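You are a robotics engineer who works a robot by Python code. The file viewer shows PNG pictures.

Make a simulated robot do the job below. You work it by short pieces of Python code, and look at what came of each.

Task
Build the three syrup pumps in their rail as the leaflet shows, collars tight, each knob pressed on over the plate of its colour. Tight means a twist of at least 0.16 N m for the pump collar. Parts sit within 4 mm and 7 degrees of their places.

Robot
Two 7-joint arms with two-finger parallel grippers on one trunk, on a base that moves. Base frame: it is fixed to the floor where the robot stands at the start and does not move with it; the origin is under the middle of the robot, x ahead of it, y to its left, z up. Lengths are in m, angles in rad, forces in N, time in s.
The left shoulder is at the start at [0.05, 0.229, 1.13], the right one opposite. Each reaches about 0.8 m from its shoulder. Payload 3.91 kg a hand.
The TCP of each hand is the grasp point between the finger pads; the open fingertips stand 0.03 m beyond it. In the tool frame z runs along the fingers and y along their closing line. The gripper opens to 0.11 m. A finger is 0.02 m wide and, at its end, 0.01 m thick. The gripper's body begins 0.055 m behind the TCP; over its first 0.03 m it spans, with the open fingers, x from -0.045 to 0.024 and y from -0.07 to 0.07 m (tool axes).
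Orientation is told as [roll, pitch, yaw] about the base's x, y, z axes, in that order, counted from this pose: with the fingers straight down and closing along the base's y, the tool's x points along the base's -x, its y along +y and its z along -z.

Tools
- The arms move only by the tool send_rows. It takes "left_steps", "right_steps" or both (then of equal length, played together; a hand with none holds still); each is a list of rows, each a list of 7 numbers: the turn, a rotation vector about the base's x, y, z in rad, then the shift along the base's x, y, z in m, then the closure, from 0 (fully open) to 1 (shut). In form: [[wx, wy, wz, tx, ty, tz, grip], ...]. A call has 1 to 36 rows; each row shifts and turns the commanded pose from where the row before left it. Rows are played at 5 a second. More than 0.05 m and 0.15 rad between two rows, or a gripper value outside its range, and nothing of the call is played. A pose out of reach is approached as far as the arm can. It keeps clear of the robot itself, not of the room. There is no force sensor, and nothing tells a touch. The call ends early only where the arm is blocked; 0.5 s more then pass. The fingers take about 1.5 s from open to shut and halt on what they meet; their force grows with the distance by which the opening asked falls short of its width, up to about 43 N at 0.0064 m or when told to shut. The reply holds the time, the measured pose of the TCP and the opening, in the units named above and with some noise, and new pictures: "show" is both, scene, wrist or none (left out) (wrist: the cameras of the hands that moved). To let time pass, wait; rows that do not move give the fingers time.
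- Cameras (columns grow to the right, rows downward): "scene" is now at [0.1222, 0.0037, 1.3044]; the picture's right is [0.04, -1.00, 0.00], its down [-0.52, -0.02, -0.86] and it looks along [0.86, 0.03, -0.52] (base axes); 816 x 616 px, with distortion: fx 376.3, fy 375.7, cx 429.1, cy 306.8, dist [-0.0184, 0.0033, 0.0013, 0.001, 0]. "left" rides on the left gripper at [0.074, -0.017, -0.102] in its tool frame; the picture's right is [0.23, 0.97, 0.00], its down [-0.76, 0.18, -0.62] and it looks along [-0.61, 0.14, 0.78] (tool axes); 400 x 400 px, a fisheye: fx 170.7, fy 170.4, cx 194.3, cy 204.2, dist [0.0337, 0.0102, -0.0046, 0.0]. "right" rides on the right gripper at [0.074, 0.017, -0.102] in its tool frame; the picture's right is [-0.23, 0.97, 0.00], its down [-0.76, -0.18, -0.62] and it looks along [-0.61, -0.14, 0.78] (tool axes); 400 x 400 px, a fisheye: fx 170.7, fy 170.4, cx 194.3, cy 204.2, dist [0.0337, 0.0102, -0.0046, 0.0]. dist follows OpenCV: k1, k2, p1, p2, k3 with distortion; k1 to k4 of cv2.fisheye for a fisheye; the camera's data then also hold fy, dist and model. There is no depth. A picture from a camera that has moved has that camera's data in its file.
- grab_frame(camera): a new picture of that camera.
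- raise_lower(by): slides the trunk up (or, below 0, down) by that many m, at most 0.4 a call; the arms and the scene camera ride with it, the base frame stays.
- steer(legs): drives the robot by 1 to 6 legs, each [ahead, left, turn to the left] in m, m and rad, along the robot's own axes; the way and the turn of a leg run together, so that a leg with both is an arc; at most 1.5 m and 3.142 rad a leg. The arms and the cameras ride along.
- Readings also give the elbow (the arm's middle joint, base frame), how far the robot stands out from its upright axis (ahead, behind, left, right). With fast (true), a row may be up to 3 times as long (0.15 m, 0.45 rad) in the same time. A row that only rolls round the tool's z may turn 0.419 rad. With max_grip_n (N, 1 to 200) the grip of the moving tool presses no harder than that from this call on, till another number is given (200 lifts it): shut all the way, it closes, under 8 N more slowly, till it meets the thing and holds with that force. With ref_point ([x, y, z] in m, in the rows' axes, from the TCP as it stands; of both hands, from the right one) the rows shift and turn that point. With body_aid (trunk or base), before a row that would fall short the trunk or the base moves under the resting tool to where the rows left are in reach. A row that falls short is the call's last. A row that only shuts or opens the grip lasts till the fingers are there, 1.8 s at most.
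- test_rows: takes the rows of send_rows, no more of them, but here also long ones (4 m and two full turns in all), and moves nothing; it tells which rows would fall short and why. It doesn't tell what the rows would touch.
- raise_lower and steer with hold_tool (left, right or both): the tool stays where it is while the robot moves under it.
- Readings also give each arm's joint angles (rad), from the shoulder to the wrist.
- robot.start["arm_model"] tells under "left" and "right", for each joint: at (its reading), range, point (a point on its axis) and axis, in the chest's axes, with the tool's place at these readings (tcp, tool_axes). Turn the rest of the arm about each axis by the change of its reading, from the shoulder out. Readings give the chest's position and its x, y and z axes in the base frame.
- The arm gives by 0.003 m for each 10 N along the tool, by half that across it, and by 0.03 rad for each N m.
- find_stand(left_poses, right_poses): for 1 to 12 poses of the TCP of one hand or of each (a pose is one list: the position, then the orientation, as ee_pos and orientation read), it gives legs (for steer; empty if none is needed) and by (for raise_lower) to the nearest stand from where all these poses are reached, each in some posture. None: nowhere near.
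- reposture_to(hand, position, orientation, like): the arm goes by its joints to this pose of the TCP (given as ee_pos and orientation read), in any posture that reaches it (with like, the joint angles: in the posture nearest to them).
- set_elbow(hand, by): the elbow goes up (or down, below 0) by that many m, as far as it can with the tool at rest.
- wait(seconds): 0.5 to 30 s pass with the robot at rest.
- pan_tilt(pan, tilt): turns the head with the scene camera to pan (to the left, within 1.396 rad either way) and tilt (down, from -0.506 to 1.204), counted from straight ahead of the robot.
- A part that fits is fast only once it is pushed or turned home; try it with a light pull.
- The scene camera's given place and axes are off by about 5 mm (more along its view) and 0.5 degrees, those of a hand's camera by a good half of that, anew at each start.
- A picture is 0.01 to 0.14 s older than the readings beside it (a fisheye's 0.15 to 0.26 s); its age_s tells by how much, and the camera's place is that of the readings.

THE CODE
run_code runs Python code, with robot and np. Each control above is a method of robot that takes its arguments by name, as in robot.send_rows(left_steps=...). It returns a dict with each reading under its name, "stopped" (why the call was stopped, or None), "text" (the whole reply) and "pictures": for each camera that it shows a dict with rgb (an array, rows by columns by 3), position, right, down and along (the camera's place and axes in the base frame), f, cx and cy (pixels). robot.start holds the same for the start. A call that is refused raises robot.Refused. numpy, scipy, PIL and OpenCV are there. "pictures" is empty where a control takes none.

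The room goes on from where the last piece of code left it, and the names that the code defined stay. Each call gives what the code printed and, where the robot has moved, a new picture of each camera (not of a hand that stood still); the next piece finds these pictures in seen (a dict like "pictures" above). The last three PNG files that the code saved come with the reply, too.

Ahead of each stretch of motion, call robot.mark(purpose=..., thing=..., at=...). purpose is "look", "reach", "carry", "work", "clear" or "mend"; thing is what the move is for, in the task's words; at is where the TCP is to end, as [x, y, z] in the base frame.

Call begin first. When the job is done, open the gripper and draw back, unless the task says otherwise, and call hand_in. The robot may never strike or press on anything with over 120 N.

Request:
begin()

```text
The code runs in /workdir/runs/start0.
t: 0.0
left_ee_pos: [0.2993, 0.4891, 1.1522]
left_orientation: [-0.001, -0.001, 0.0]
left_width: 0.11
left_joint angles: [1.948, -0.14, 1.234, 1.766, -2.032, -1.852, -1.759]
left_elbow: [0.3347, 0.2052, 1.2486]
right_ee_pos: [0.3745, -0.1783, 1.183]
right_orientation: [0.0, 0.001, 0.0]
right_width: 0.1098
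right_joint angles: [2.009, 0.74, -1.309, 1.803, -1.086, 2.011, -1.923]
right_elbow: [0.2665, -0.4205, 1.2386]
trunk travel left (down, up): [-0.35, 0.153]
robot x, y, heading: [-0.003, -0.0009, 0.001]
stands out: [0.421, 0.295, 0.559, 0.491]
chest position: [-0.0008, -0.0, 1.1299]
chest axes: [[1.0, 0.0, 0.0], [0.0, 1.0, 0.0], [0.0, 0.0, 1.0]]
head pan, tilt: [0.04, 0.543]
at 0 s; pictures: scene, right, left
```

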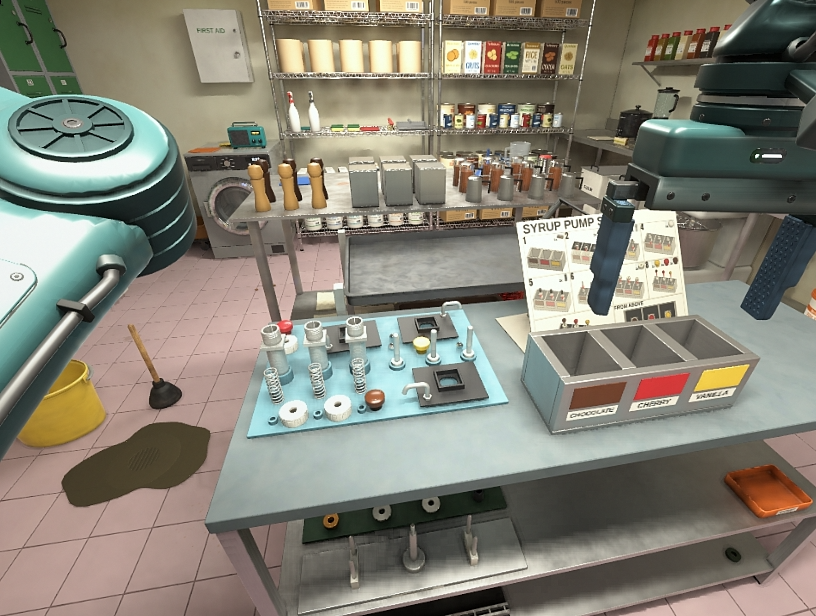

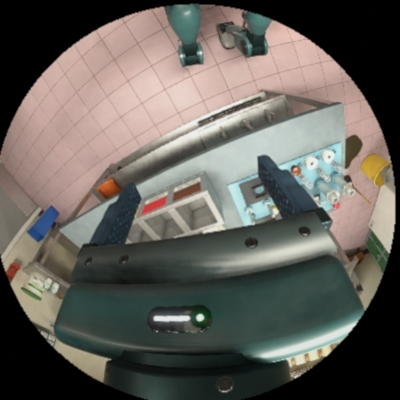

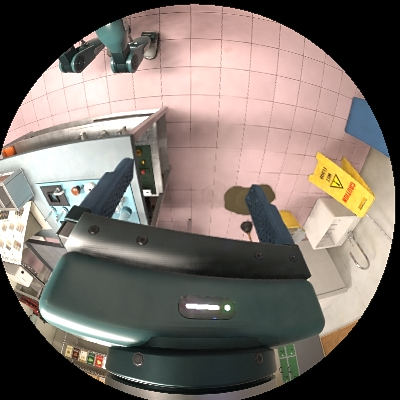

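```python
from PIL import Image
import cv2, json
print(robot.start.keys())
print(robot.start['arm_model'])
sc=robot.start['pictures']['scene']
print({k:v for k,v in sc.items() if k!='rgb'})
def crop(p,box,s,name):
    im=Image.fromarray(p['rgb'] if isinstance(p,dict) else p).crop(box)
    im=im.resize((int(im.width*s),int(im.height*s)),Image.BICUBIC); im.save(name)
crop(sc,(500,200,720,350),5,'a.png')
crop(sc,(235,290,520,450),4.5,'b.png')
crop(sc,(280,470,560,616),4,'c.png')
```

```text
dict_keys(['stopped', 'text', 't', 'left_ee_pos', 'left_orientation', 'left_width', 'left_joint angles', 'left_elbow', 'right_ee_pos', 'right_orientation', 'right_width', 'right_joint angles', 'right_elbow', 'trunk travel left (down, up)', 'robot x, y, heading', 'stands out', 'chest position', 'chest axes', 'head pan, tilt', 'pictures', 'arm_model'])
{'left': {'at': [1.94814, -0.13893, 1.2343, 1.76627, -2.03139, -1.85145, -1.75877], 'range': [[-1.15192, 2.96706], [-0.40143, 2.56563], [-2.56563, 2.56563], [0.03491, 2.51327], [-2.86234, 2.86234], [-2.00713, 2.00713], [-3.00197, 3.00197]], 'point': [[0.05, 0.1646, 0.0], [0.05, 0.229, 0.0], [0.1356, 0.2161, 0.0339], [0.3354, 0.2048, 0.1202], [0.3363, 0.2963, 0.1554], [0.2997, 0.4889, 0.212], [0.2997, 0.4889, 0.157]], 'axis': [[0.0, -1.0, 0.0], [-0.3685, 0.0, 0.9296], [-0.9207, 0.1384, -0.3649], [-0.3903, -0.3271, 0.8606], [0.1791, -0.9439, -0.2775], [0.9825, 0.1864, 0.0], [0.0001, -0.0004, 1.0]], 'slides': [False, False, False, False, False, False, False], 'tcp': [0.2997, 0.489, 0.022], 'tool_axes': [[-1.0, 0.0004, 0.0001], [0.0004, 1.0, 0.0004], [-0.0001, 0.0004, -1.0]]}, 'right': {'at': [2.0087, 0.74054, -1.3083, 1.8031, -1.08525, 2.00992, -1.92423], 'range': [[-1.15192, 2.96706], [-0.40143, 2.56563], [-2.56563, 2.56563], [0.03491, 2.51327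], [-2.86234, 2.86234], [-2.00713, 2.00713], [-3.00197, 3.00197]], 'point': [[0.05, -0.1646, 0.0], [0.05, -0.229, 0.0], [0.1122, -0.2917, 0.0291], [0.2668, -0.4239, 0.1072], [0.3121, -0.3522, 0.1565], [0.376, -0.179, 0.2433], [0.376, -0.179, 0.1883]], 'axis': [[0.0, -1.0, 0.0], [0.424, 0.0, -0.9057], [0.6685, -0.6746, 0.313], [-0.568, -0.1915, 0.8004], [0.3133, 0.849, 0.4254], [-0.9382, 0.3461, 0.0001], [0.0, 0.0003, -1.0]], 'slides': [False, False, False, False, False, False, False], 'tcp': [0.376, -0.179, 0.0533], 'tool_axes': [[-1.0, 0.0, 0.0], [0.0, 1.0, 0.0003], [0.0, 0.0003, -1.0]]}}
{'position': array([0.1222, 0.0037, 1.3044]), 'right': array([ 0.0398, -0.9992,  0.    ]), 'down': array([-0.5162, -0.0205, -0.8562]), 'along': array([ 0.8556,  0.034 , -0.5166]), 'f': 376.3, 'cx': 429.1, 'cy': 306.8, 'fy': 375.7, 'dist': array([-0.0184,  0.0033,  0.0013,  0.001 ,  0.    ]), 'model': 'radial', 'age_s': 0.03}
at 0 s; pictures: a.png, b.png, c.png
```

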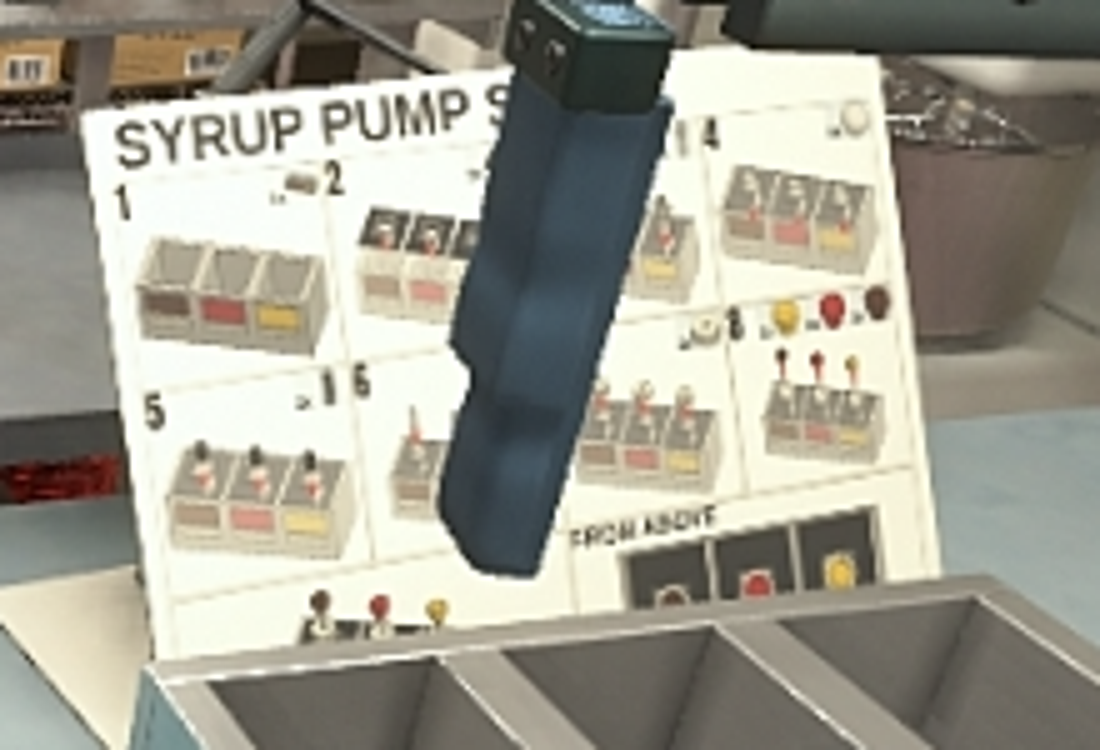

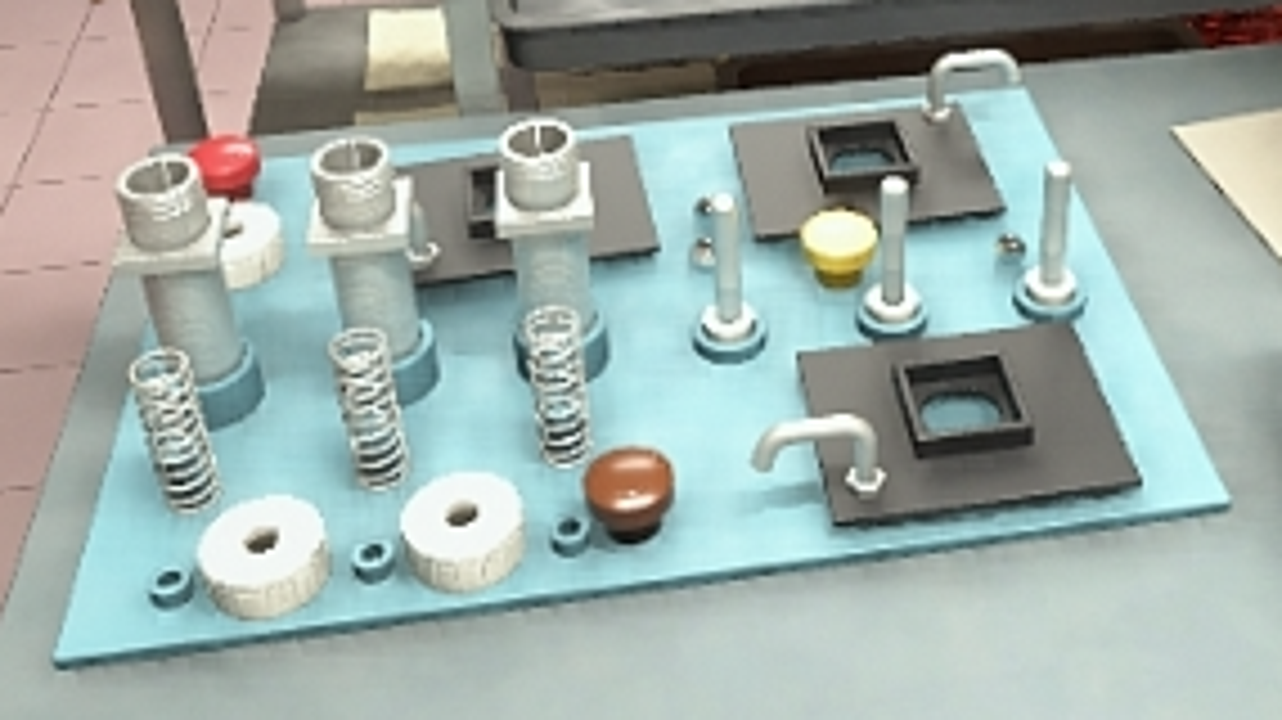

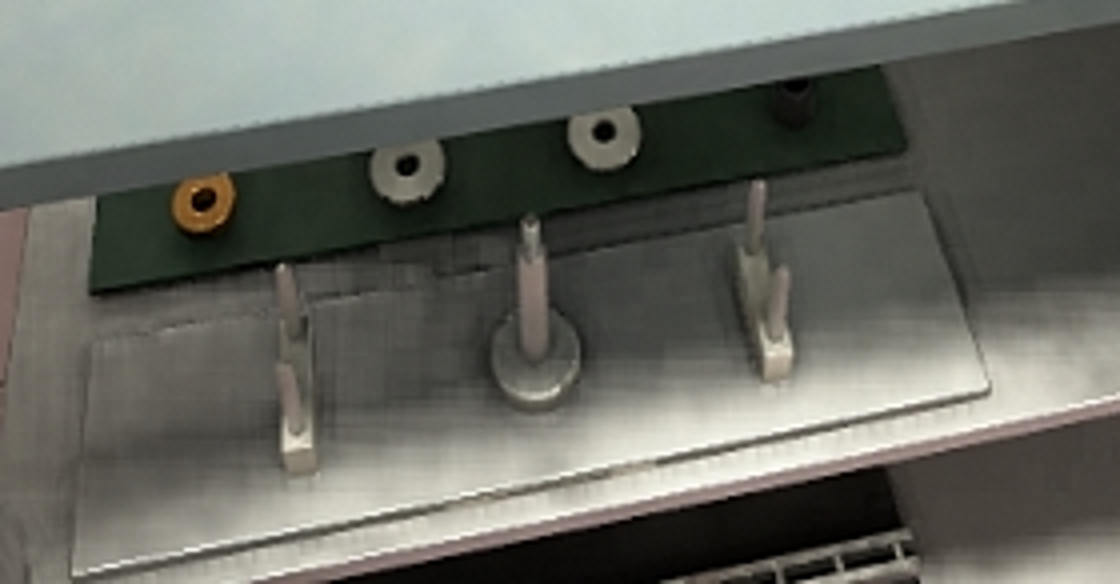

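```python
import time
from scipy.spatial.transform import Rotation as Rot
from scipy.optimize import least_squares
np.set_printoptions(precision=4,suppress=True,linewidth=160)
def K_of(p): return np.array([[p['f'],0,p['cx']],[0,p.get('fy',p['f']),p['cy']],[0,0,1.]])
def Rc(p):
    M=np.stack([p['right'],p['down'],p['along']],1)
    U,_,V=np.linalg.svd(M); return U@V
def ray(p,uv):
    uv=np.array(uv,float).reshape(-1,1,2)
    if p['model']=='radial': n=cv2.undistortPoints(uv,K_of(p),np.array(p['dist'])).reshape(-1,2); d=np.c_[n,np.ones(len(n))]
    else:
        q=(uv.reshape(-1,2)-[p['cx'],p['cy']])/[p['f'],p['fy']]
        td=np.linalg.norm(q,axis=1); th=td.copy(); k=p['dist']
        for _ in range(20):
            th=td/(1+k[0]*th**2+k[1]*th**4+k[2]*th**6+k[3]*th**8)
        d=np.c_[q/np.maximum(td,1e-9)[:,None]*np.sin(th)[:,None],np.cos(th)]
    d=d@Rc(p).T; d/=np.linalg.norm(d,axis=1)[:,None]
    return d if len(d)>1 else d[0]
def proj(p,X):
    X=np.array(X,float); one=X.ndim==1; X=X.reshape(-1,3)
    c=(X-p['position'])@Rc(p)
    if p['model']=='radial':
        uv=cv2.projectPoints(c,np.zeros(3),np.zeros(3),K_of(p),np.array(p['dist']))[0].reshape(-1,2)
    else:
        r=np.linalg.norm(c[:,:2],axis=1); th=np.arctan2(r,c[:,2]); k=p['dist']
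        td=th*(1+k[0]*th**2+k[1]*th**4+k[2]*th**6+k[3]*th**8)
        uv=c[:,:2]/np.maximum(r,1e-9)[:,None]*td[:,None]*[p['f'],p['fy']]+[p['cx'],p['cy']]
    return uv[0] if one else uv
def onz(p,uv,z):
    d=ray(p,uv); d2=np.atleast_2d(d); t=(z-p['position'][2])/d2[:,2]
    X=p['position']+d2*t[:,None]
    return X if d.ndim>1 else X[0]
def tri(obs):
    A=np.zeros((3,3));b=np.zeros(3)
    for p,uv in obs:
        d=ray(p,uv);M=np.eye(3)-np.outer(d,d);A+=M;b+=M@p['position']
    X=np.linalg.solve(A,b)
    return X,[np.round(proj(p,X)-uv,1) for p,uv in obs]
P0=robot.start['pictures']
print({k:v for k,v in P0['right'].items() if k!='rgb'})
crop(P0['right'],(100,130,380,270),4.5,'a.png')
crop(P0['left'],(0,90,200,270),5,'b.png')
```

```text
{'position': array([ 0.3035, -0.1629,  1.2854]), 'right': array([0.2256, 0.9743, 0.0007]), 'down': array([ 0.7624, -0.177 ,  0.6224]), 'along': array([ 0.6065, -0.1398, -0.7827]), 'f': 170.7, 'cx': 194.3, 'cy': 204.2, 'fy': 170.4, 'dist': array([ 0.0337,  0.0102, -0.0046,  0.    ]), 'model': 'fisheye', 'age_s': 0.206}
at 0 s; pictures: a.png, b.png
```

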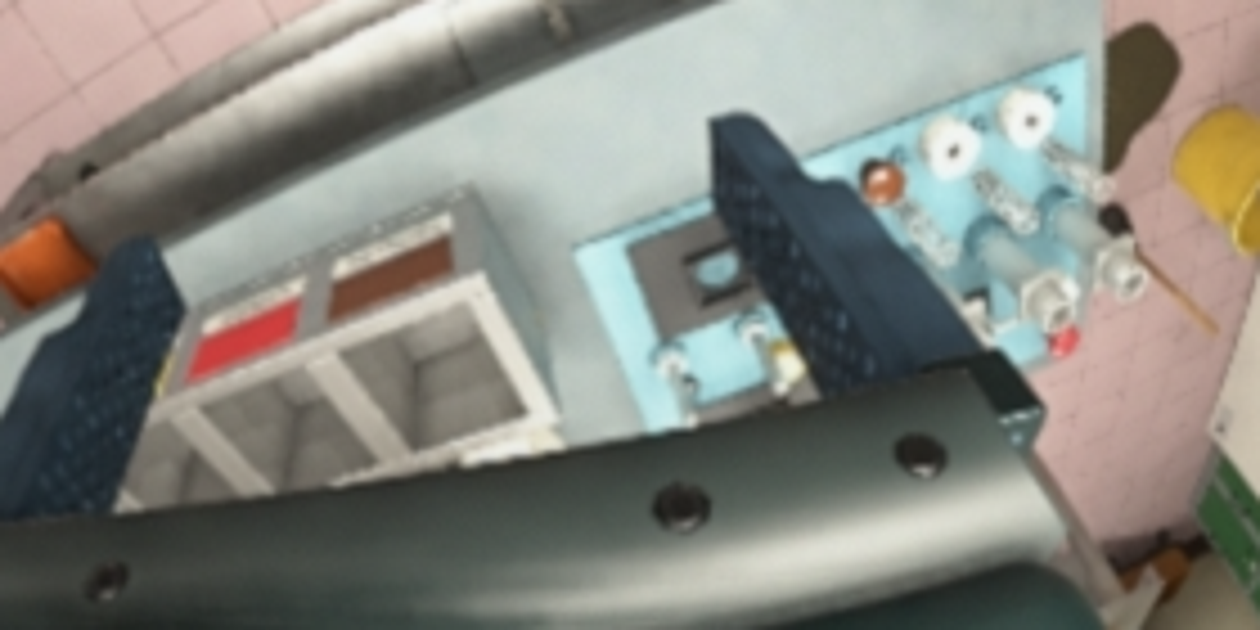

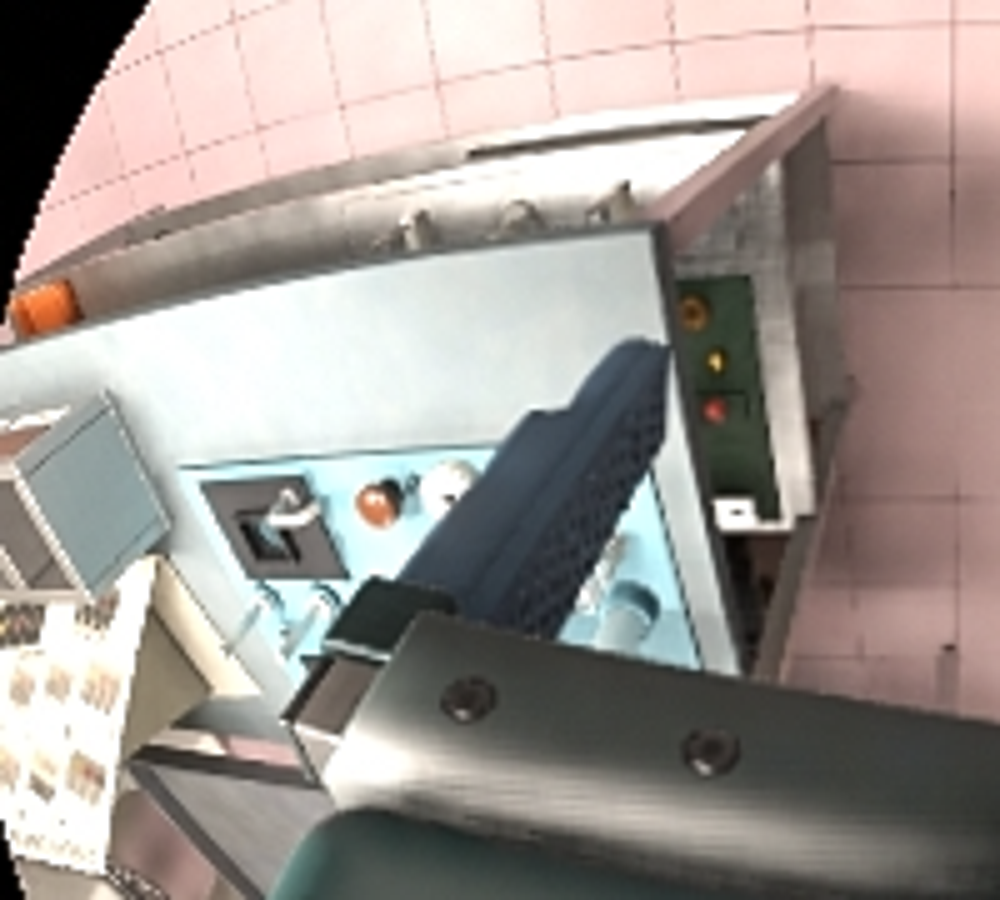

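```python
S=P0['scene'];Rr=P0['right'];Ll=P0['left']
h=np.array([.5,.5])
print('tray FR',tri([(S,np.array((508.1,402.2))-h),(Rr,np.array((227.1,184.4))-h),(Ll,np.array((35.6,183.2))-h)]))
print('table FL',tri([(S,np.array((205,523))-h),(Ll,np.array((130.2,136.6))-h)]))
print('tray FL',tri([(S,np.array((235+55/4.5,290+660/4.5))-h),(Rr,np.array((100+1086/4.5,130+52/4.5))-h)]))
print('brown',tri([(S,np.array((235+629/4.5,290+485/4.5))-h),(Rr,np.array((100+883/4.5,130+183/4.5))-h),(Ll,np.array((377/5,90+505/5))-h)]))
crop(sc,(490,290,790,450),4.3,'a.png')
```

```text
tray FR (array([ 0.6275, -0.1219,  0.7916]), [array([0.5, 3.1]), array([0.5, 0.6]), array([-0.3,  0.7])])
table FL (array([0.3895, 0.3213, 0.7901]), [array([-1.1,  2.2]), array([-0.3,  0.9])])
tray FL (array([0.5152, 0.3109, 0.8136]), [array([1. , 2.1]), array([0.8, 0.7])])
brown (array([0.6021, 0.12  , 0.8192]), [array([-0.1,  2.8]), array([0.4, 0.7]), array([-0.3,  0.6])])
at 0 s; pictures: a.png
```

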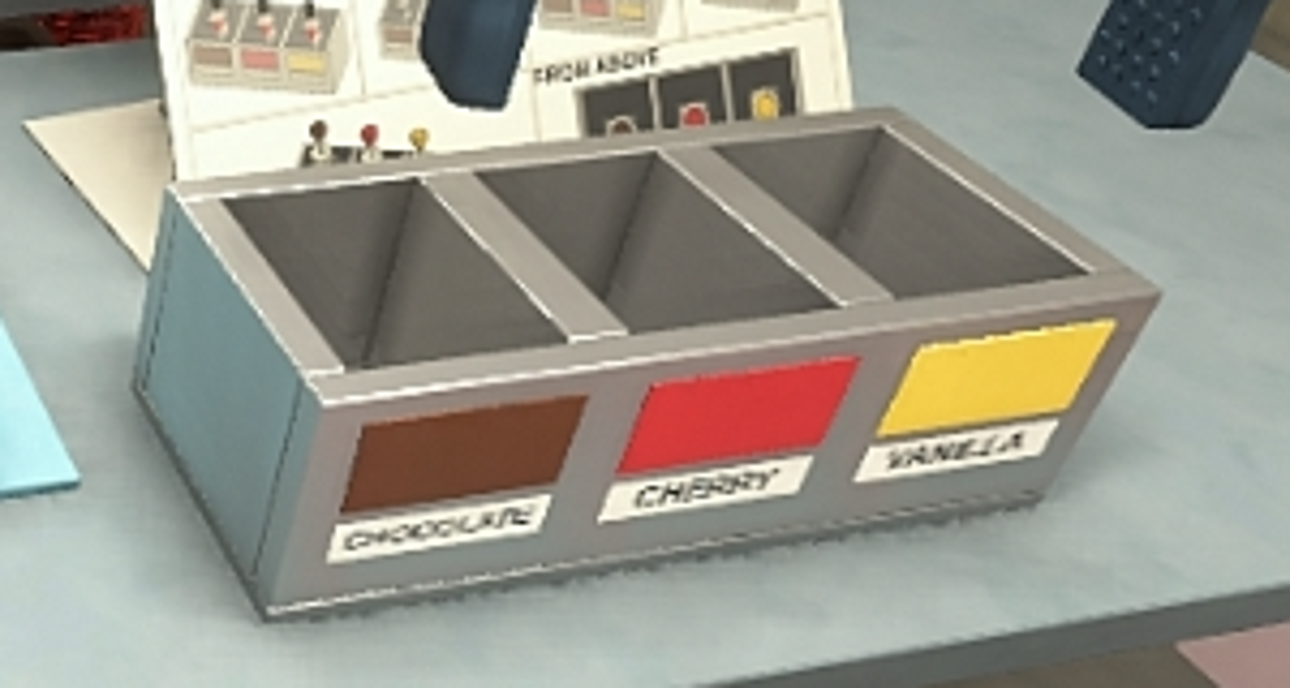

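```python
def b(u,v): return np.array((235+u/4.5-.5,290+v/4.5-.5))
def a(u,v): return np.array((490+u/4.3-.5,290+v/4.3-.5))
z=0.795
for n,uv in dict(trFL=b(55,660),trFR=b(1229,505),trBR=b(1025,87),lid1a=b(833,520),lid1b=b(1141,482),lid1c=b(1076,322),lid1d=b(797,352),lid2a=b(753,237),lid2b=b(1005,210),lid2c=b(960,104),lid2d=b(730,126),lid3b=b(660,249),lid3c=b(632,136),
    spr1=b(192,495),spr2=b(382,472),spr3=b(563,450),cyl1=b(215,400),cyl2=b(393,375),cyl3=b(562,357),pl1=b(730,345),pl2=b(892,322),pl3=b(1050,303),ball1=b(705,208),ball2=b(703,252),ball3=b(1010,248),ring1=b(172,592),ring2=b(374,565),ring3=b(571,540),col1=b(265,580),col2=b(463,553)).items():
    print(n,onz(S,uv,z))
for n,uv in dict(rFL=a(265,620),rFR=a(1040,503),rBL=a(133,392)).items(): print(n,onz(S,uv,0.79))
for zz in (0.88,0.89,0.9,0.91):
    print(zz,[onz(S,uv,zz) for uv in (a(322,403),a(1160,290),a(895,108),a(168,186))])
print(onz(S,(205,523),.79),onz(S,(815,425),.79))
```

```text
trFL [0.5343 0.3262 0.795 ]
trFR [ 0.6319 -0.1212  0.795 ]
trBR [ 0.959  -0.0492  0.795 ]
lid1a [0.6171 0.0408 0.795 ]
lid1b [ 0.6437 -0.0863  0.795 ]
lid1c [ 0.7474 -0.0656  0.795 ]
lid1d [0.7206 0.0637 0.795 ]
lid2a [0.8081 0.0929 0.795 ]
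lid2b [ 0.8365 -0.0346  0.795 ]
lid2c [ 0.939  -0.0117  0.795 ]
lid2d [0.9107 0.1162 0.795 ]
lid3b [0.7962 0.1382 0.795 ]
lid3c [0.8984 0.169  0.795 ]
spr1 [0.6198 0.3074 0.795 ]
spr2 [0.6365 0.2322 0.795 ]
spr3 [0.6527 0.1585 0.795 ]
cyl1 [0.6775 0.3195 0.795 ]
cyl2 [0.6973 0.2449 0.795 ]
cyl3 [0.7128 0.1709 0.795 ]
pl1 [0.7243 0.095  0.795 ]
pl2 [0.7439 0.0208 0.795 ]
pl3 [ 0.7611 -0.0541  0.795 ]
ball1 [0.8321 0.1202 0.795 ]
ball2 [0.7946 0.1165 0.795 ]
ball3 [ 0.804  -0.0362  0.795 ]
ring1 [0.5684 0.2953 0.795 ]
ring2 [0.5855 0.2206 0.795 ]
ring3 [0.6019 0.1452 0.795 ]
col1 [0.576  0.2611 0.795 ]
col2 [0.5932 0.1869 0.795 ]
rFL [ 0.5649 -0.1861  0.79  ]
rFR [ 0.64   -0.5354  0.79  ]
rBL [ 0.6957 -0.156   0.79  ]
0.88 [array([ 0.592 , -0.1989,  0.88  ]), array([ 0.6747, -0.5705,  0.88  ]), array([ 0.8166, -0.54  ,  0.88  ]), array([ 0.7344, -0.167 ,  0.88  ])]
0.89 [array([ 0.5809, -0.1941,  0.89  ]), array([ 0.6617, -0.5569,  0.89  ]), array([ 0.8002, -0.5272,  0.89  ]), array([ 0.7199, -0.163 ,  0.89  ])]
0.9 [array([ 0.5699, -0.1894,  0.9   ]), array([ 0.6487, -0.5434,  0.9   ]), array([ 0.7839, -0.5144,  0.9   ]), array([ 0.7055, -0.159 ,  0.9   ])]
0.91 [array([ 0.5588, -0.1846,  0.91  ]), array([ 0.6356, -0.5299,  0.91  ]), array([ 0.7675, -0.5016,  0.91  ]), array([ 0.6911, -0.155 ,  0.91  ])]
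[0.3919 0.3205 0.79  ] [ 0.6003 -0.6557  0.79  ]
at 0 s; pictures: none, as the robot has not moved
```

```python
crop(Rr,(130,0,330,130),6,'a.png')
crop(Ll,(30,0,230,130),6,'b.png')
for uv in ((190,65),(256,56)): print([onz(Rr,uv,z) for z in (0,0.1,0.2)])
for uv in ((72,73),(124,73)): print([onz(Ll,uv,z) for z in (0,0.1,0.2)])
r=robot.find_stand(right_poses=[[0.873,0.04,0.83,0,0,0.213],[0.63,-0.24,0.95,0,0,0.213]])
print(r)
r=robot.find_stand(left_poses=[[0.873,0.04,0.83,0,0,0.213],[0.83,0.37,0.83,0,0,0.213]])
print(r)
```

```text
[array([ 0.1389, -0.1532,  0.    ]), array([ 0.1517, -0.1539,  0.1   ]), array([ 0.1645, -0.1547,  0.2   ])]
[array([0.1421, 0.3045, 0.    ]), array([0.1547, 0.2681, 0.1   ]), array([0.1672, 0.2318, 0.2   ])]
[array([ 0.1946, -0.462 ,  0.    ]), array([ 0.197 , -0.3875,  0.1   ]), array([ 0.1995, -0.313 ,  0.2   ])]
[array([ 0.1938, -0.0257,  0.    ]), array([0.1963, 0.014 , 0.1   ]), array([0.1988, 0.0537, 0.2   ])]
{'stopped': None, 'text': 'legs: [[0.15, -0.075, 0.0], [0.0, 0.0, 1.571]]\nby: -0.1', 'legs': [[0.15, -0.075, 0.0], [0.0, 0.0, 1.571]], 'by': -0.1, 'pictures': {}}
{'stopped': None, 'text': 'legs: None\nby: None', 'legs': None, 'by': None, 'pictures': {}}
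at 0 s; pictures: scene, a.png, b.png
```

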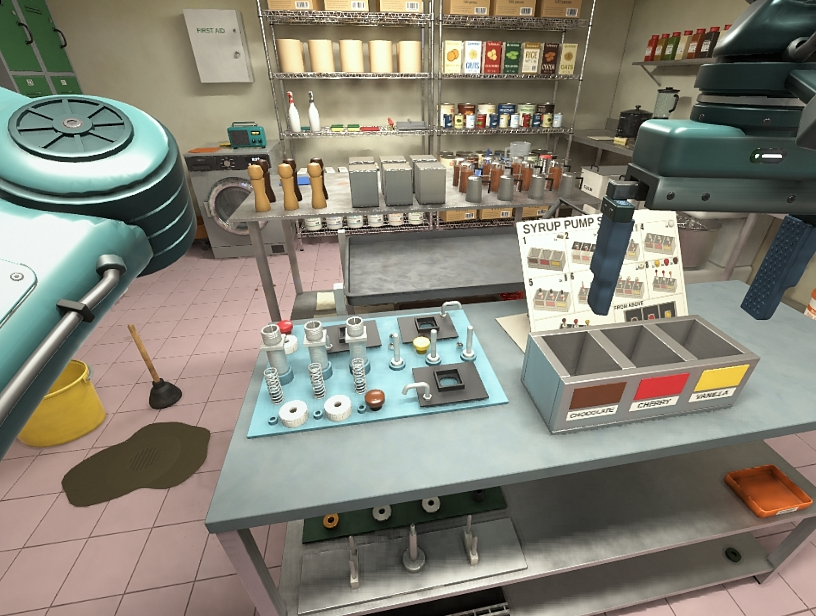

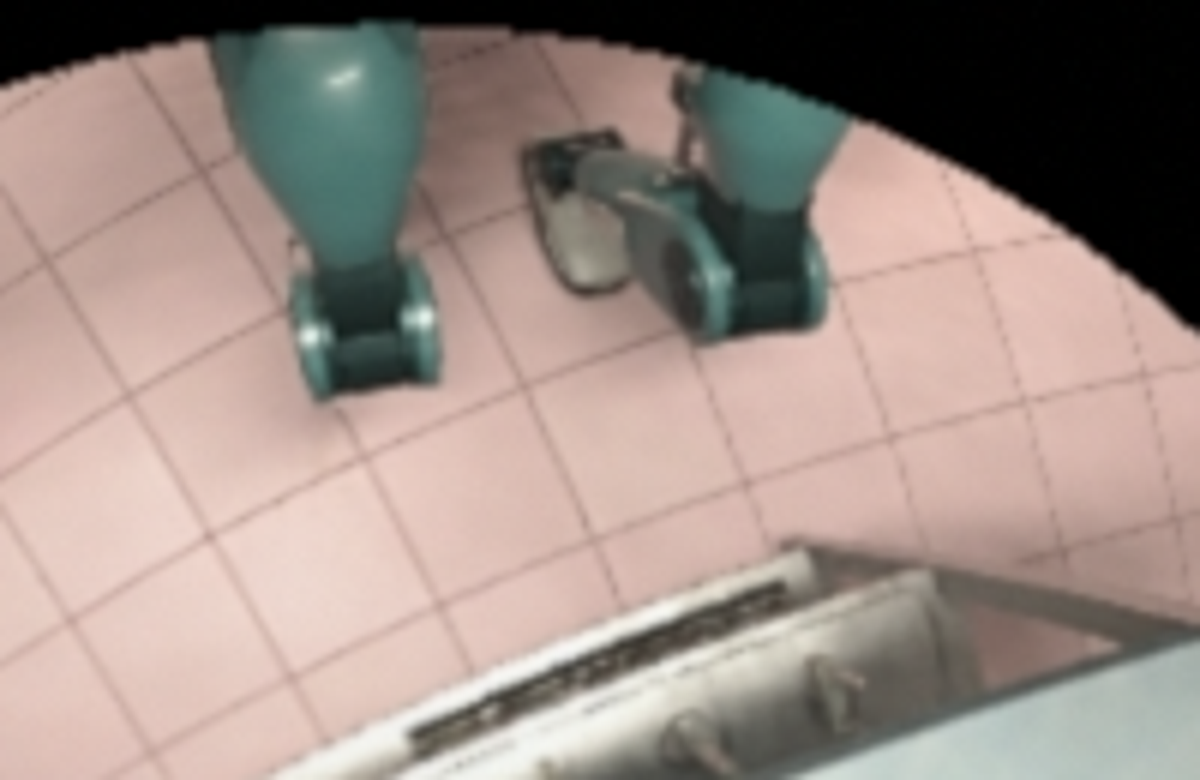

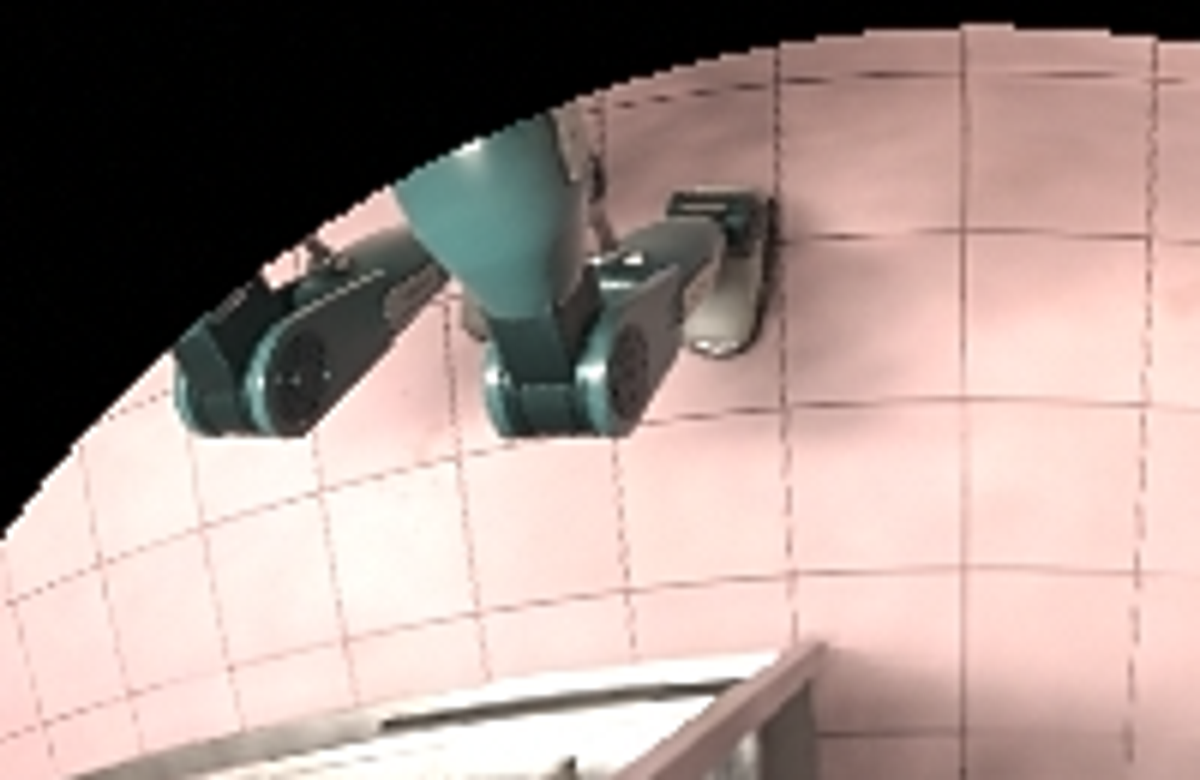

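```python
def rr(u,v): return np.array((130+u/6-.5,v/6-.5))
def ll(u,v): return np.array((30+u/6-.5,v/6-.5))
print('Rknee front',tri([(Rr,rr(380,392)),(Ll,ll(228,435))]))
print('Lknee front',tri([(Rr,rr(768,332)),(Ll,ll(550,437))]))
print('Lknee outer disc front',tri([(Rr,rr(818,328)),(Ll,ll(612,437))]))
print('Ltoe',onz(Rr,rr(598,293),0.02),onz(Ll,ll(718,357),0.02))
print('leg foot',onz(Ll,ll(822,645),0.0),onz(Rr,rr(785,540),0.0))
print('orange',tri([(S,(768,492)),(Rr,(100+42/4.5,130+265/4.5)),(Ll,(45/5,90+310/5))]))
AM=robot.start['arm_model']
def fk(hand,q,full=False):
    m=AM[hand]; R=np.eye(3); t=np.zeros(3); pts=[];axs=[]
    for i in range(7):
        p=np.array(m['point'][i]); ax=np.array(m['axis'][i]); ax=ax/np.linalg.norm(ax)
        pts.append(R@p+t); axs.append(R@ax)
        th=q[i]-m['at'][i]; Kx=np.array([[0,-ax[2],ax[1]],[ax[2],0,-ax[0]],[-ax[1],ax[0],0]])
        Ri=np.eye(3)+np.sin(th)*Kx+(1-np.cos(th))*Kx@Kx
        t=R@(p-Ri@p)+t; R=R@Ri
    P=R@np.array(m['tcp'])+t; T=R@np.array(m['tool_axes']).T
    return (P,T,np.array(pts),np.array(axs)) if full else (P,T)
R0=np.diag([-1.,1,-1])
def Rof(rpy): return Rot.from_euler('xyz',rpy).as_matrix()@R0
def rpy_of(R): return Rot.from_matrix(R@R0.T).as_euler('xyz')
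def ik(hand,P,T,q0,margin=0.05,it=80):
    lim=np.array(AM[hand]['range']); q=np.clip(np.array(q0,float),lim[:,0]+margin,lim[:,1]-margin)
    for _ in range(it):
        p,R,pts,axs=fk(hand,q,True)
        e=np.r_[P-p,0.3*Rot.from_matrix(T@R.T).as_rotvec()]
        if np.linalg.norm(e)<2e-4: break
        J=np.r_[np.cross(axs,p-pts).T,0.3*axs.T]
        free=np.ones(7)
        for _2 in range(3):
            Jf=J*free
            dq=Jf.T@np.linalg.solve(Jf@Jf.T+1e-4*np.eye(6),e)
            blk=((q<=lim[:,0]+margin+1e-9)&(dq<0))|((q>=lim[:,1]-margin-1e-9)&(dq>0))
            if not blk.any(): break
            free[blk]=0
        dq*=min(1,0.3/max(1e-9,np.abs(dq).max()))
        q=np.clip(q+dq,lim[:,0]+margin,lim[:,1]-margin)
    return q,np.linalg.norm(e)
# max horizontal reach, tool down, by TCP height below shoulder
for dz in (-0.36,-0.3,-0.25,-0.2,-0.1):
  out=[]
  for ang in (-0.3,0.3,0.8,1.3,1.7):
    q=np.array(AM['left']['at']); best=None;mn=None
    for d in np.arange(0.36,0.7,0.01):
        P=np.array([0.05+d*np.cos(ang),0.229+d*np.sin(ang),dz]); q2,e=ik('left',P,Rof([0,0,ang]),q)
        if e<1e-3: best=d;q=q2
    out.append(best)
  print(dz,np.round(np.array(out,float),2))
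```

```text
Rknee front (array([ 0.1999, -0.1448,  0.4634]), [array([-0. , -0.1]), array([0. , 0.1])])
Lknee front (array([0.1993, 0.1442, 0.4638]), [array([0.2, 0.8]), array([-0. , -0.9])])
Lknee outer disc front (array([0.1962, 0.1884, 0.4533]), [array([0.2, 0.8]), array([-0. , -0.8])])
Ltoe [0.0734 0.1237 0.02  ] [0.083  0.1413 0.02  ]
leg foot [0.3979 0.3138 0.    ] [0.3882 0.3007 0.    ]
orange (array([ 0.7161, -0.8278,  0.418 ]), [array([-0.,  1.]), array([-0.5, -1.2]), array([-0.1,  1.4])])
-0.36 [0.58 0.58 0.58 0.58 0.58]
-0.3 [0.6 0.6 0.6 0.6 0.6]
-0.25 [0.6 0.6 0.6 0.6 0.6]
-0.2 [0.61 0.61 0.61 0.61 0.61]
-0.1 [0.6 0.6 0.6 0.6 0.6]
at 0 s; pictures: none, as the robot has not moved
```

```python
TH=np.radians(12.2); O=np.array([0.392,0.3205]); es=np.array([np.sin(TH),-np.cos(TH)]); ed=np.array([np.cos(TH),np.sin(TH)])
def sd(X): X=np.array(X); return np.r_[(X[:2]-O)@es,(X[:2]-O)@ed,X[2:]]
def W(s,d,z): return np.r_[O+s*es+d*ed,z]
print('red',sd(onz(S,b(225,160),0.825)), tri([(S,b(225,160)),(Rr,(100+1065/4.5,130+342/4.5))]))
print('col3',sd(onz(S,b(235,228),0.82)))
print('yellow',sd(onz(S,b(838,235),0.825)))
print('shelf edge',sd(onz(S,(280+270/4,470+580/4),0.40)),sd(onz(S,(280+1118/4,470+398/4),0.40)),sd(onz(S,(812,512),0.40)))
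print('leaflet top',[ (z,sd(onz(S,(516,222),z)),sd(onz(S,(676,209),z))) for z in (1.0,1.04,1.08)], 'base',sd(onz(S,(496,318),.79)))
print('wells',[sd(onz(S,uv,0.905)) for uv in (a(218,197),a(345,372),a(885,127),a(1092,270))])
for phi in (35,45,55):
    f=np.radians(phi); dc=-(0.2*np.cos(f)+0.195*np.sin(f))-0.035
    for ssh in (0.30,0.33,0.36):
        dsh=dc+0.05*np.cos(f)+0.229*np.sin(f)
        print(phi,ssh,round(dsh,3),{n:round(float(np.hypot(s-ssh,d-dsh)),3) for n,(s,d) in dict(red=(0.05,0.43),col3=(0.085,0.365),lid2=(0.376,0.411),lid3=(0.2,0.41),w1=(0.59,0.125),w3=(0.825,0.125),lid1=(0.385,0.21),brown=(0.24,0.17)).items()})
```

```text
red [0.0493 0.4296 0.825 ] (array([0.7978, 0.3503, 0.8401]), [array([0.2, 0.6]), array([0.2, 0.3])])
col3 [0.061  0.3751 0.82  ]
yellow [0.347  0.3126 0.825 ]
shelf edge [0.1473 0.009  0.4   ] [0.5987 0.013  0.4   ] [1.2712 0.0203 0.4   ]
leaflet top [(1.0, array([0.6256, 0.5356, 1.    ]), array([1.1112, 0.5713, 1.    ])), (1.04, array([0.5766, 0.4218, 1.04  ]), array([0.9984, 0.4528, 1.04  ])), (1.08, array([0.5275, 0.308 , 1.08  ]), array([0.8855, 0.3343, 1.08  ]))] base [0.5563 0.4262 0.79  ]
wells [array([0.5492, 0.1871, 0.905 ]), array([0.5486, 0.0751, 0.905 ]), array([0.8736, 0.1864, 0.905 ]), array([0.875 , 0.0791, 0.905 ])]
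35 0.3 -0.138 {'red': 0.621, 'col3': 0.547, 'lid2': 0.555, 'lid3': 0.557, 'w1': 0.392, 'w3': 0.587, 'lid1': 0.359, 'brown': 0.314}
35 0.33 -0.138 {'red': 0.634, 'col3': 0.56, 'lid2': 0.551, 'lid3': 0.564, 'w1': 0.37, 'w3': 0.561, 'lid1': 0.353, 'brown': 0.321}
35 0.36 -0.138 {'red': 0.647, 'col3': 0.574, 'lid2': 0.55, 'lid3': 0.571, 'w1': 0.35, 'w3': 0.534, 'lid1': 0.349, 'brown': 0.331}
45 0.3 -0.117 {'red': 0.601, 'col3': 0.528, 'lid2': 0.533, 'lid3': 0.536, 'w1': 0.378, 'w3': 0.578, 'lid1': 0.338, 'brown': 0.293}
45 0.33 -0.117 {'red': 0.615, 'col3': 0.541, 'lid2': 0.53, 'lid3': 0.543, 'w1': 0.355, 'w3': 0.551, 'lid1': 0.332, 'brown': 0.301}
45 0.36 -0.117 {'red': 0.629, 'col3': 0.555, 'lid2': 0.528, 'lid3': 0.551, 'w1': 0.334, 'w3': 0.524, 'lid1': 0.328, 'brown': 0.311}
55 0.3 -0.093 {'red': 0.58, 'col3': 0.506, 'lid2': 0.51, 'lid3': 0.513, 'w1': 0.363, 'w3': 0.569, 'lid1': 0.315, 'brown': 0.27}
55 0.33 -0.093 {'red': 0.593, 'col3': 0.52, 'lid2': 0.506, 'lid3': 0.52, 'w1': 0.339, 'w3': 0.541, 'lid1': 0.308, 'brown': 0.278}
55 0.36 -0.093 {'red': 0.608, 'col3': 0.534, 'lid2': 0.504, 'lid3': 0.528, 'w1': 0.317, 'w3': 0.514, 'lid1': 0.304, 'brown': 0.289}
at 0 s; pictures: none, as the robot has not moved
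```

```python
PHI=np.radians(50); HEAD=TH-PHI
Cst=W(0.429,-0.293,0)[:2]; print(Cst,HEAD)
robot.mark(purpose='reach',thing='pump lid on the tray',at=W(0.344,0.275,1.19).tolist())
r=robot.raise_lower(by=0.04); print(r['text'])
D=Cst*np.array([0.62,0.9]); th=HEAD
c,s_=np.cos(-th/2),np.sin(-th/2); al=np.array([[c,-s_],[s_,c]])@D/np.sinc(th/2/np.pi)
print(D,al)
r=robot.steer(legs=[[float(al[0]),float(al[1]),float(th)]]); print(r['text'])
```

```text
[ 0.1963 -0.1607] -0.6597344572538566
t: 1.1
left_ee_pos: [0.3002, 0.4894, 1.1918]
left_orientation: [-0.001, -0.001, -0.002]
left_width: 0.11
left_joint angles: [1.944, -0.14, 1.232, 1.768, -2.028, -1.854, -1.761]
left_elbow: [0.3347, 0.2052, 1.2898]
right_ee_pos: [0.3757, -0.1793, 1.2231]
right_orientation: [0.0, 0.001, 0.0]
right_width: 0.1098
right_joint angles: [2.004, 0.742, -1.306, 1.805, -1.087, 2.011, -1.922]
right_elbow: [0.2676, -0.4254, 1.2783]
trunk travel left (down, up): [-0.39, 0.113]
robot x, y, heading: [-0.003, -0.0009, 0.001]
stands out: [0.421, 0.295, 0.559, 0.491]
chest position: [-0.0006, -0.0003, 1.1712]
chest axes: [[1.0, 0.0, -0.0002], [0.0, 1.0, 0.0], [0.0002, 0.0, 1.0]]
head pan, tilt: [0.04, 0.543]
[ 0.1217 -0.1447] [ 0.165  -0.0992]
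t: 3.6
left_ee_pos: [0.6585, 0.0608, 1.1923]
left_orientation: [0.0, 0.0, -0.656]
left_width: 0.11
left_joint angles: [1.946, -0.138, 1.232, 1.768, -2.03, -1.854, -1.761]
left_elbow: [0.5157, -0.186, 1.2897]
right_ee_pos: [0.313, -0.5139, 1.2231]
right_orientation: [0.001, 0.0, -0.655]
right_width: 0.1098
right_joint angles: [2.005, 0.74, -1.306, 1.805, -1.087, 2.011, -1.923]
right_elbow: [0.0765, -0.6432, 1.2769]
trunk travel left (down, up): [-0.391, 0.112]
robot x, y, heading: [0.1199, -0.1494, -0.658]
stands out: [0.421, 0.295, 0.559, 0.491]
chest position: [0.1248, -0.1445, 1.1706]
chest axes: [[0.7927, -0.6096, -0.0001], [0.6096, 0.7927, 0.0002], [0.0, -0.0002, 1.0]]
head pan, tilt: [0.04, 0.543]
at 4 s; pictures: scene, right, left
```

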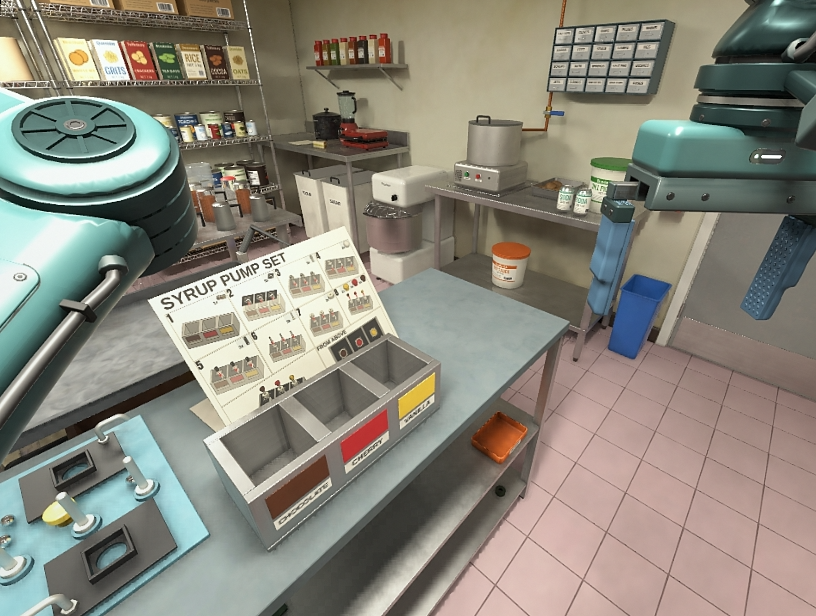

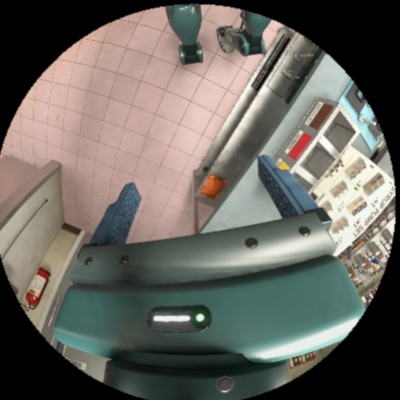

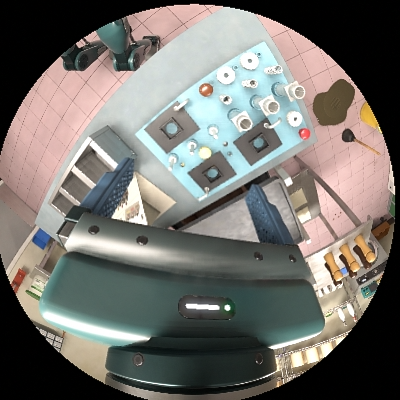

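```python
import pickle
VIEWS={'S0':S,'R0':Rr,'L0':Ll}
def snap(cam,n=8,name=None):
    ps=[];rs=[]
    for i in range(n):
        r=robot.grab_frame(camera=cam); ps.append(r['pictures'][cam]); rs.append(r)
    p=dict(ps[-1]); p['img']=np.mean([q['rgb'].astype(np.float32) for q in ps],0); p['rgb']=np.clip(p['img']+.5,0,255).astype(np.uint8)
    for k in ('position','right','down','along'): p[k]=np.mean([q[k] for q in ps],0)
    p['sd']=np.std([q['position'] for q in ps],0); p['cam']=cam
    for k in ('left_ee_pos','left_orientation','left_width','left_joint angles','right_ee_pos','right_orientation','chest position','robot x, y, heading','head pan, tilt','t'):
        if k in rs[-1]: p[k]=np.mean([q[k] for q in rs],0)
    p['r']=rs[-1]
    if name: VIEWS[name]=p
    return p
t0=time.time()
S1=snap('scene',10,'S1'); L1=snap('left',10,'L1'); R1=snap('right',6,'R1')
print(time.time()-t0,S1['r']['text'],S1['sd'],L1['sd'],L1.keys())
def warp(p,quad,Wd,Hd):
    M=cv2.getPerspectiveTransform(np.float32([[0,0],[Wd,0],[Wd,Hd],[0,Hd]]),np.float32(quad))
    return cv2.warpPerspective(p['img'],M,(Wd,Hd),flags=cv2.INTER_LANCZOS4|cv2.WARP_INVERSE_MAP)
w=warp(S1,[(147,298),(343,226),(401,345),(234,445)],1400,1050)
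Image.fromarray(np.clip(w,0,255).astype(np.uint8)).save('a.png')
crop(L1,(130,30,330,210),6,'b.png')
crop(R1,(150,0,330,110),6,'c.png')
```

```text
18.684082984924316 taken [0. 0. 0.] [0. 0. 0.] dict_keys(['position', 'right', 'down', 'along', 'f', 'cx', 'cy', 'fy', 'dist', 'model', 'age_s', 'rgb', 'img', 'sd', 'cam', 'r'])
at 4 s; pictures: a.png, b.png, c.png
```

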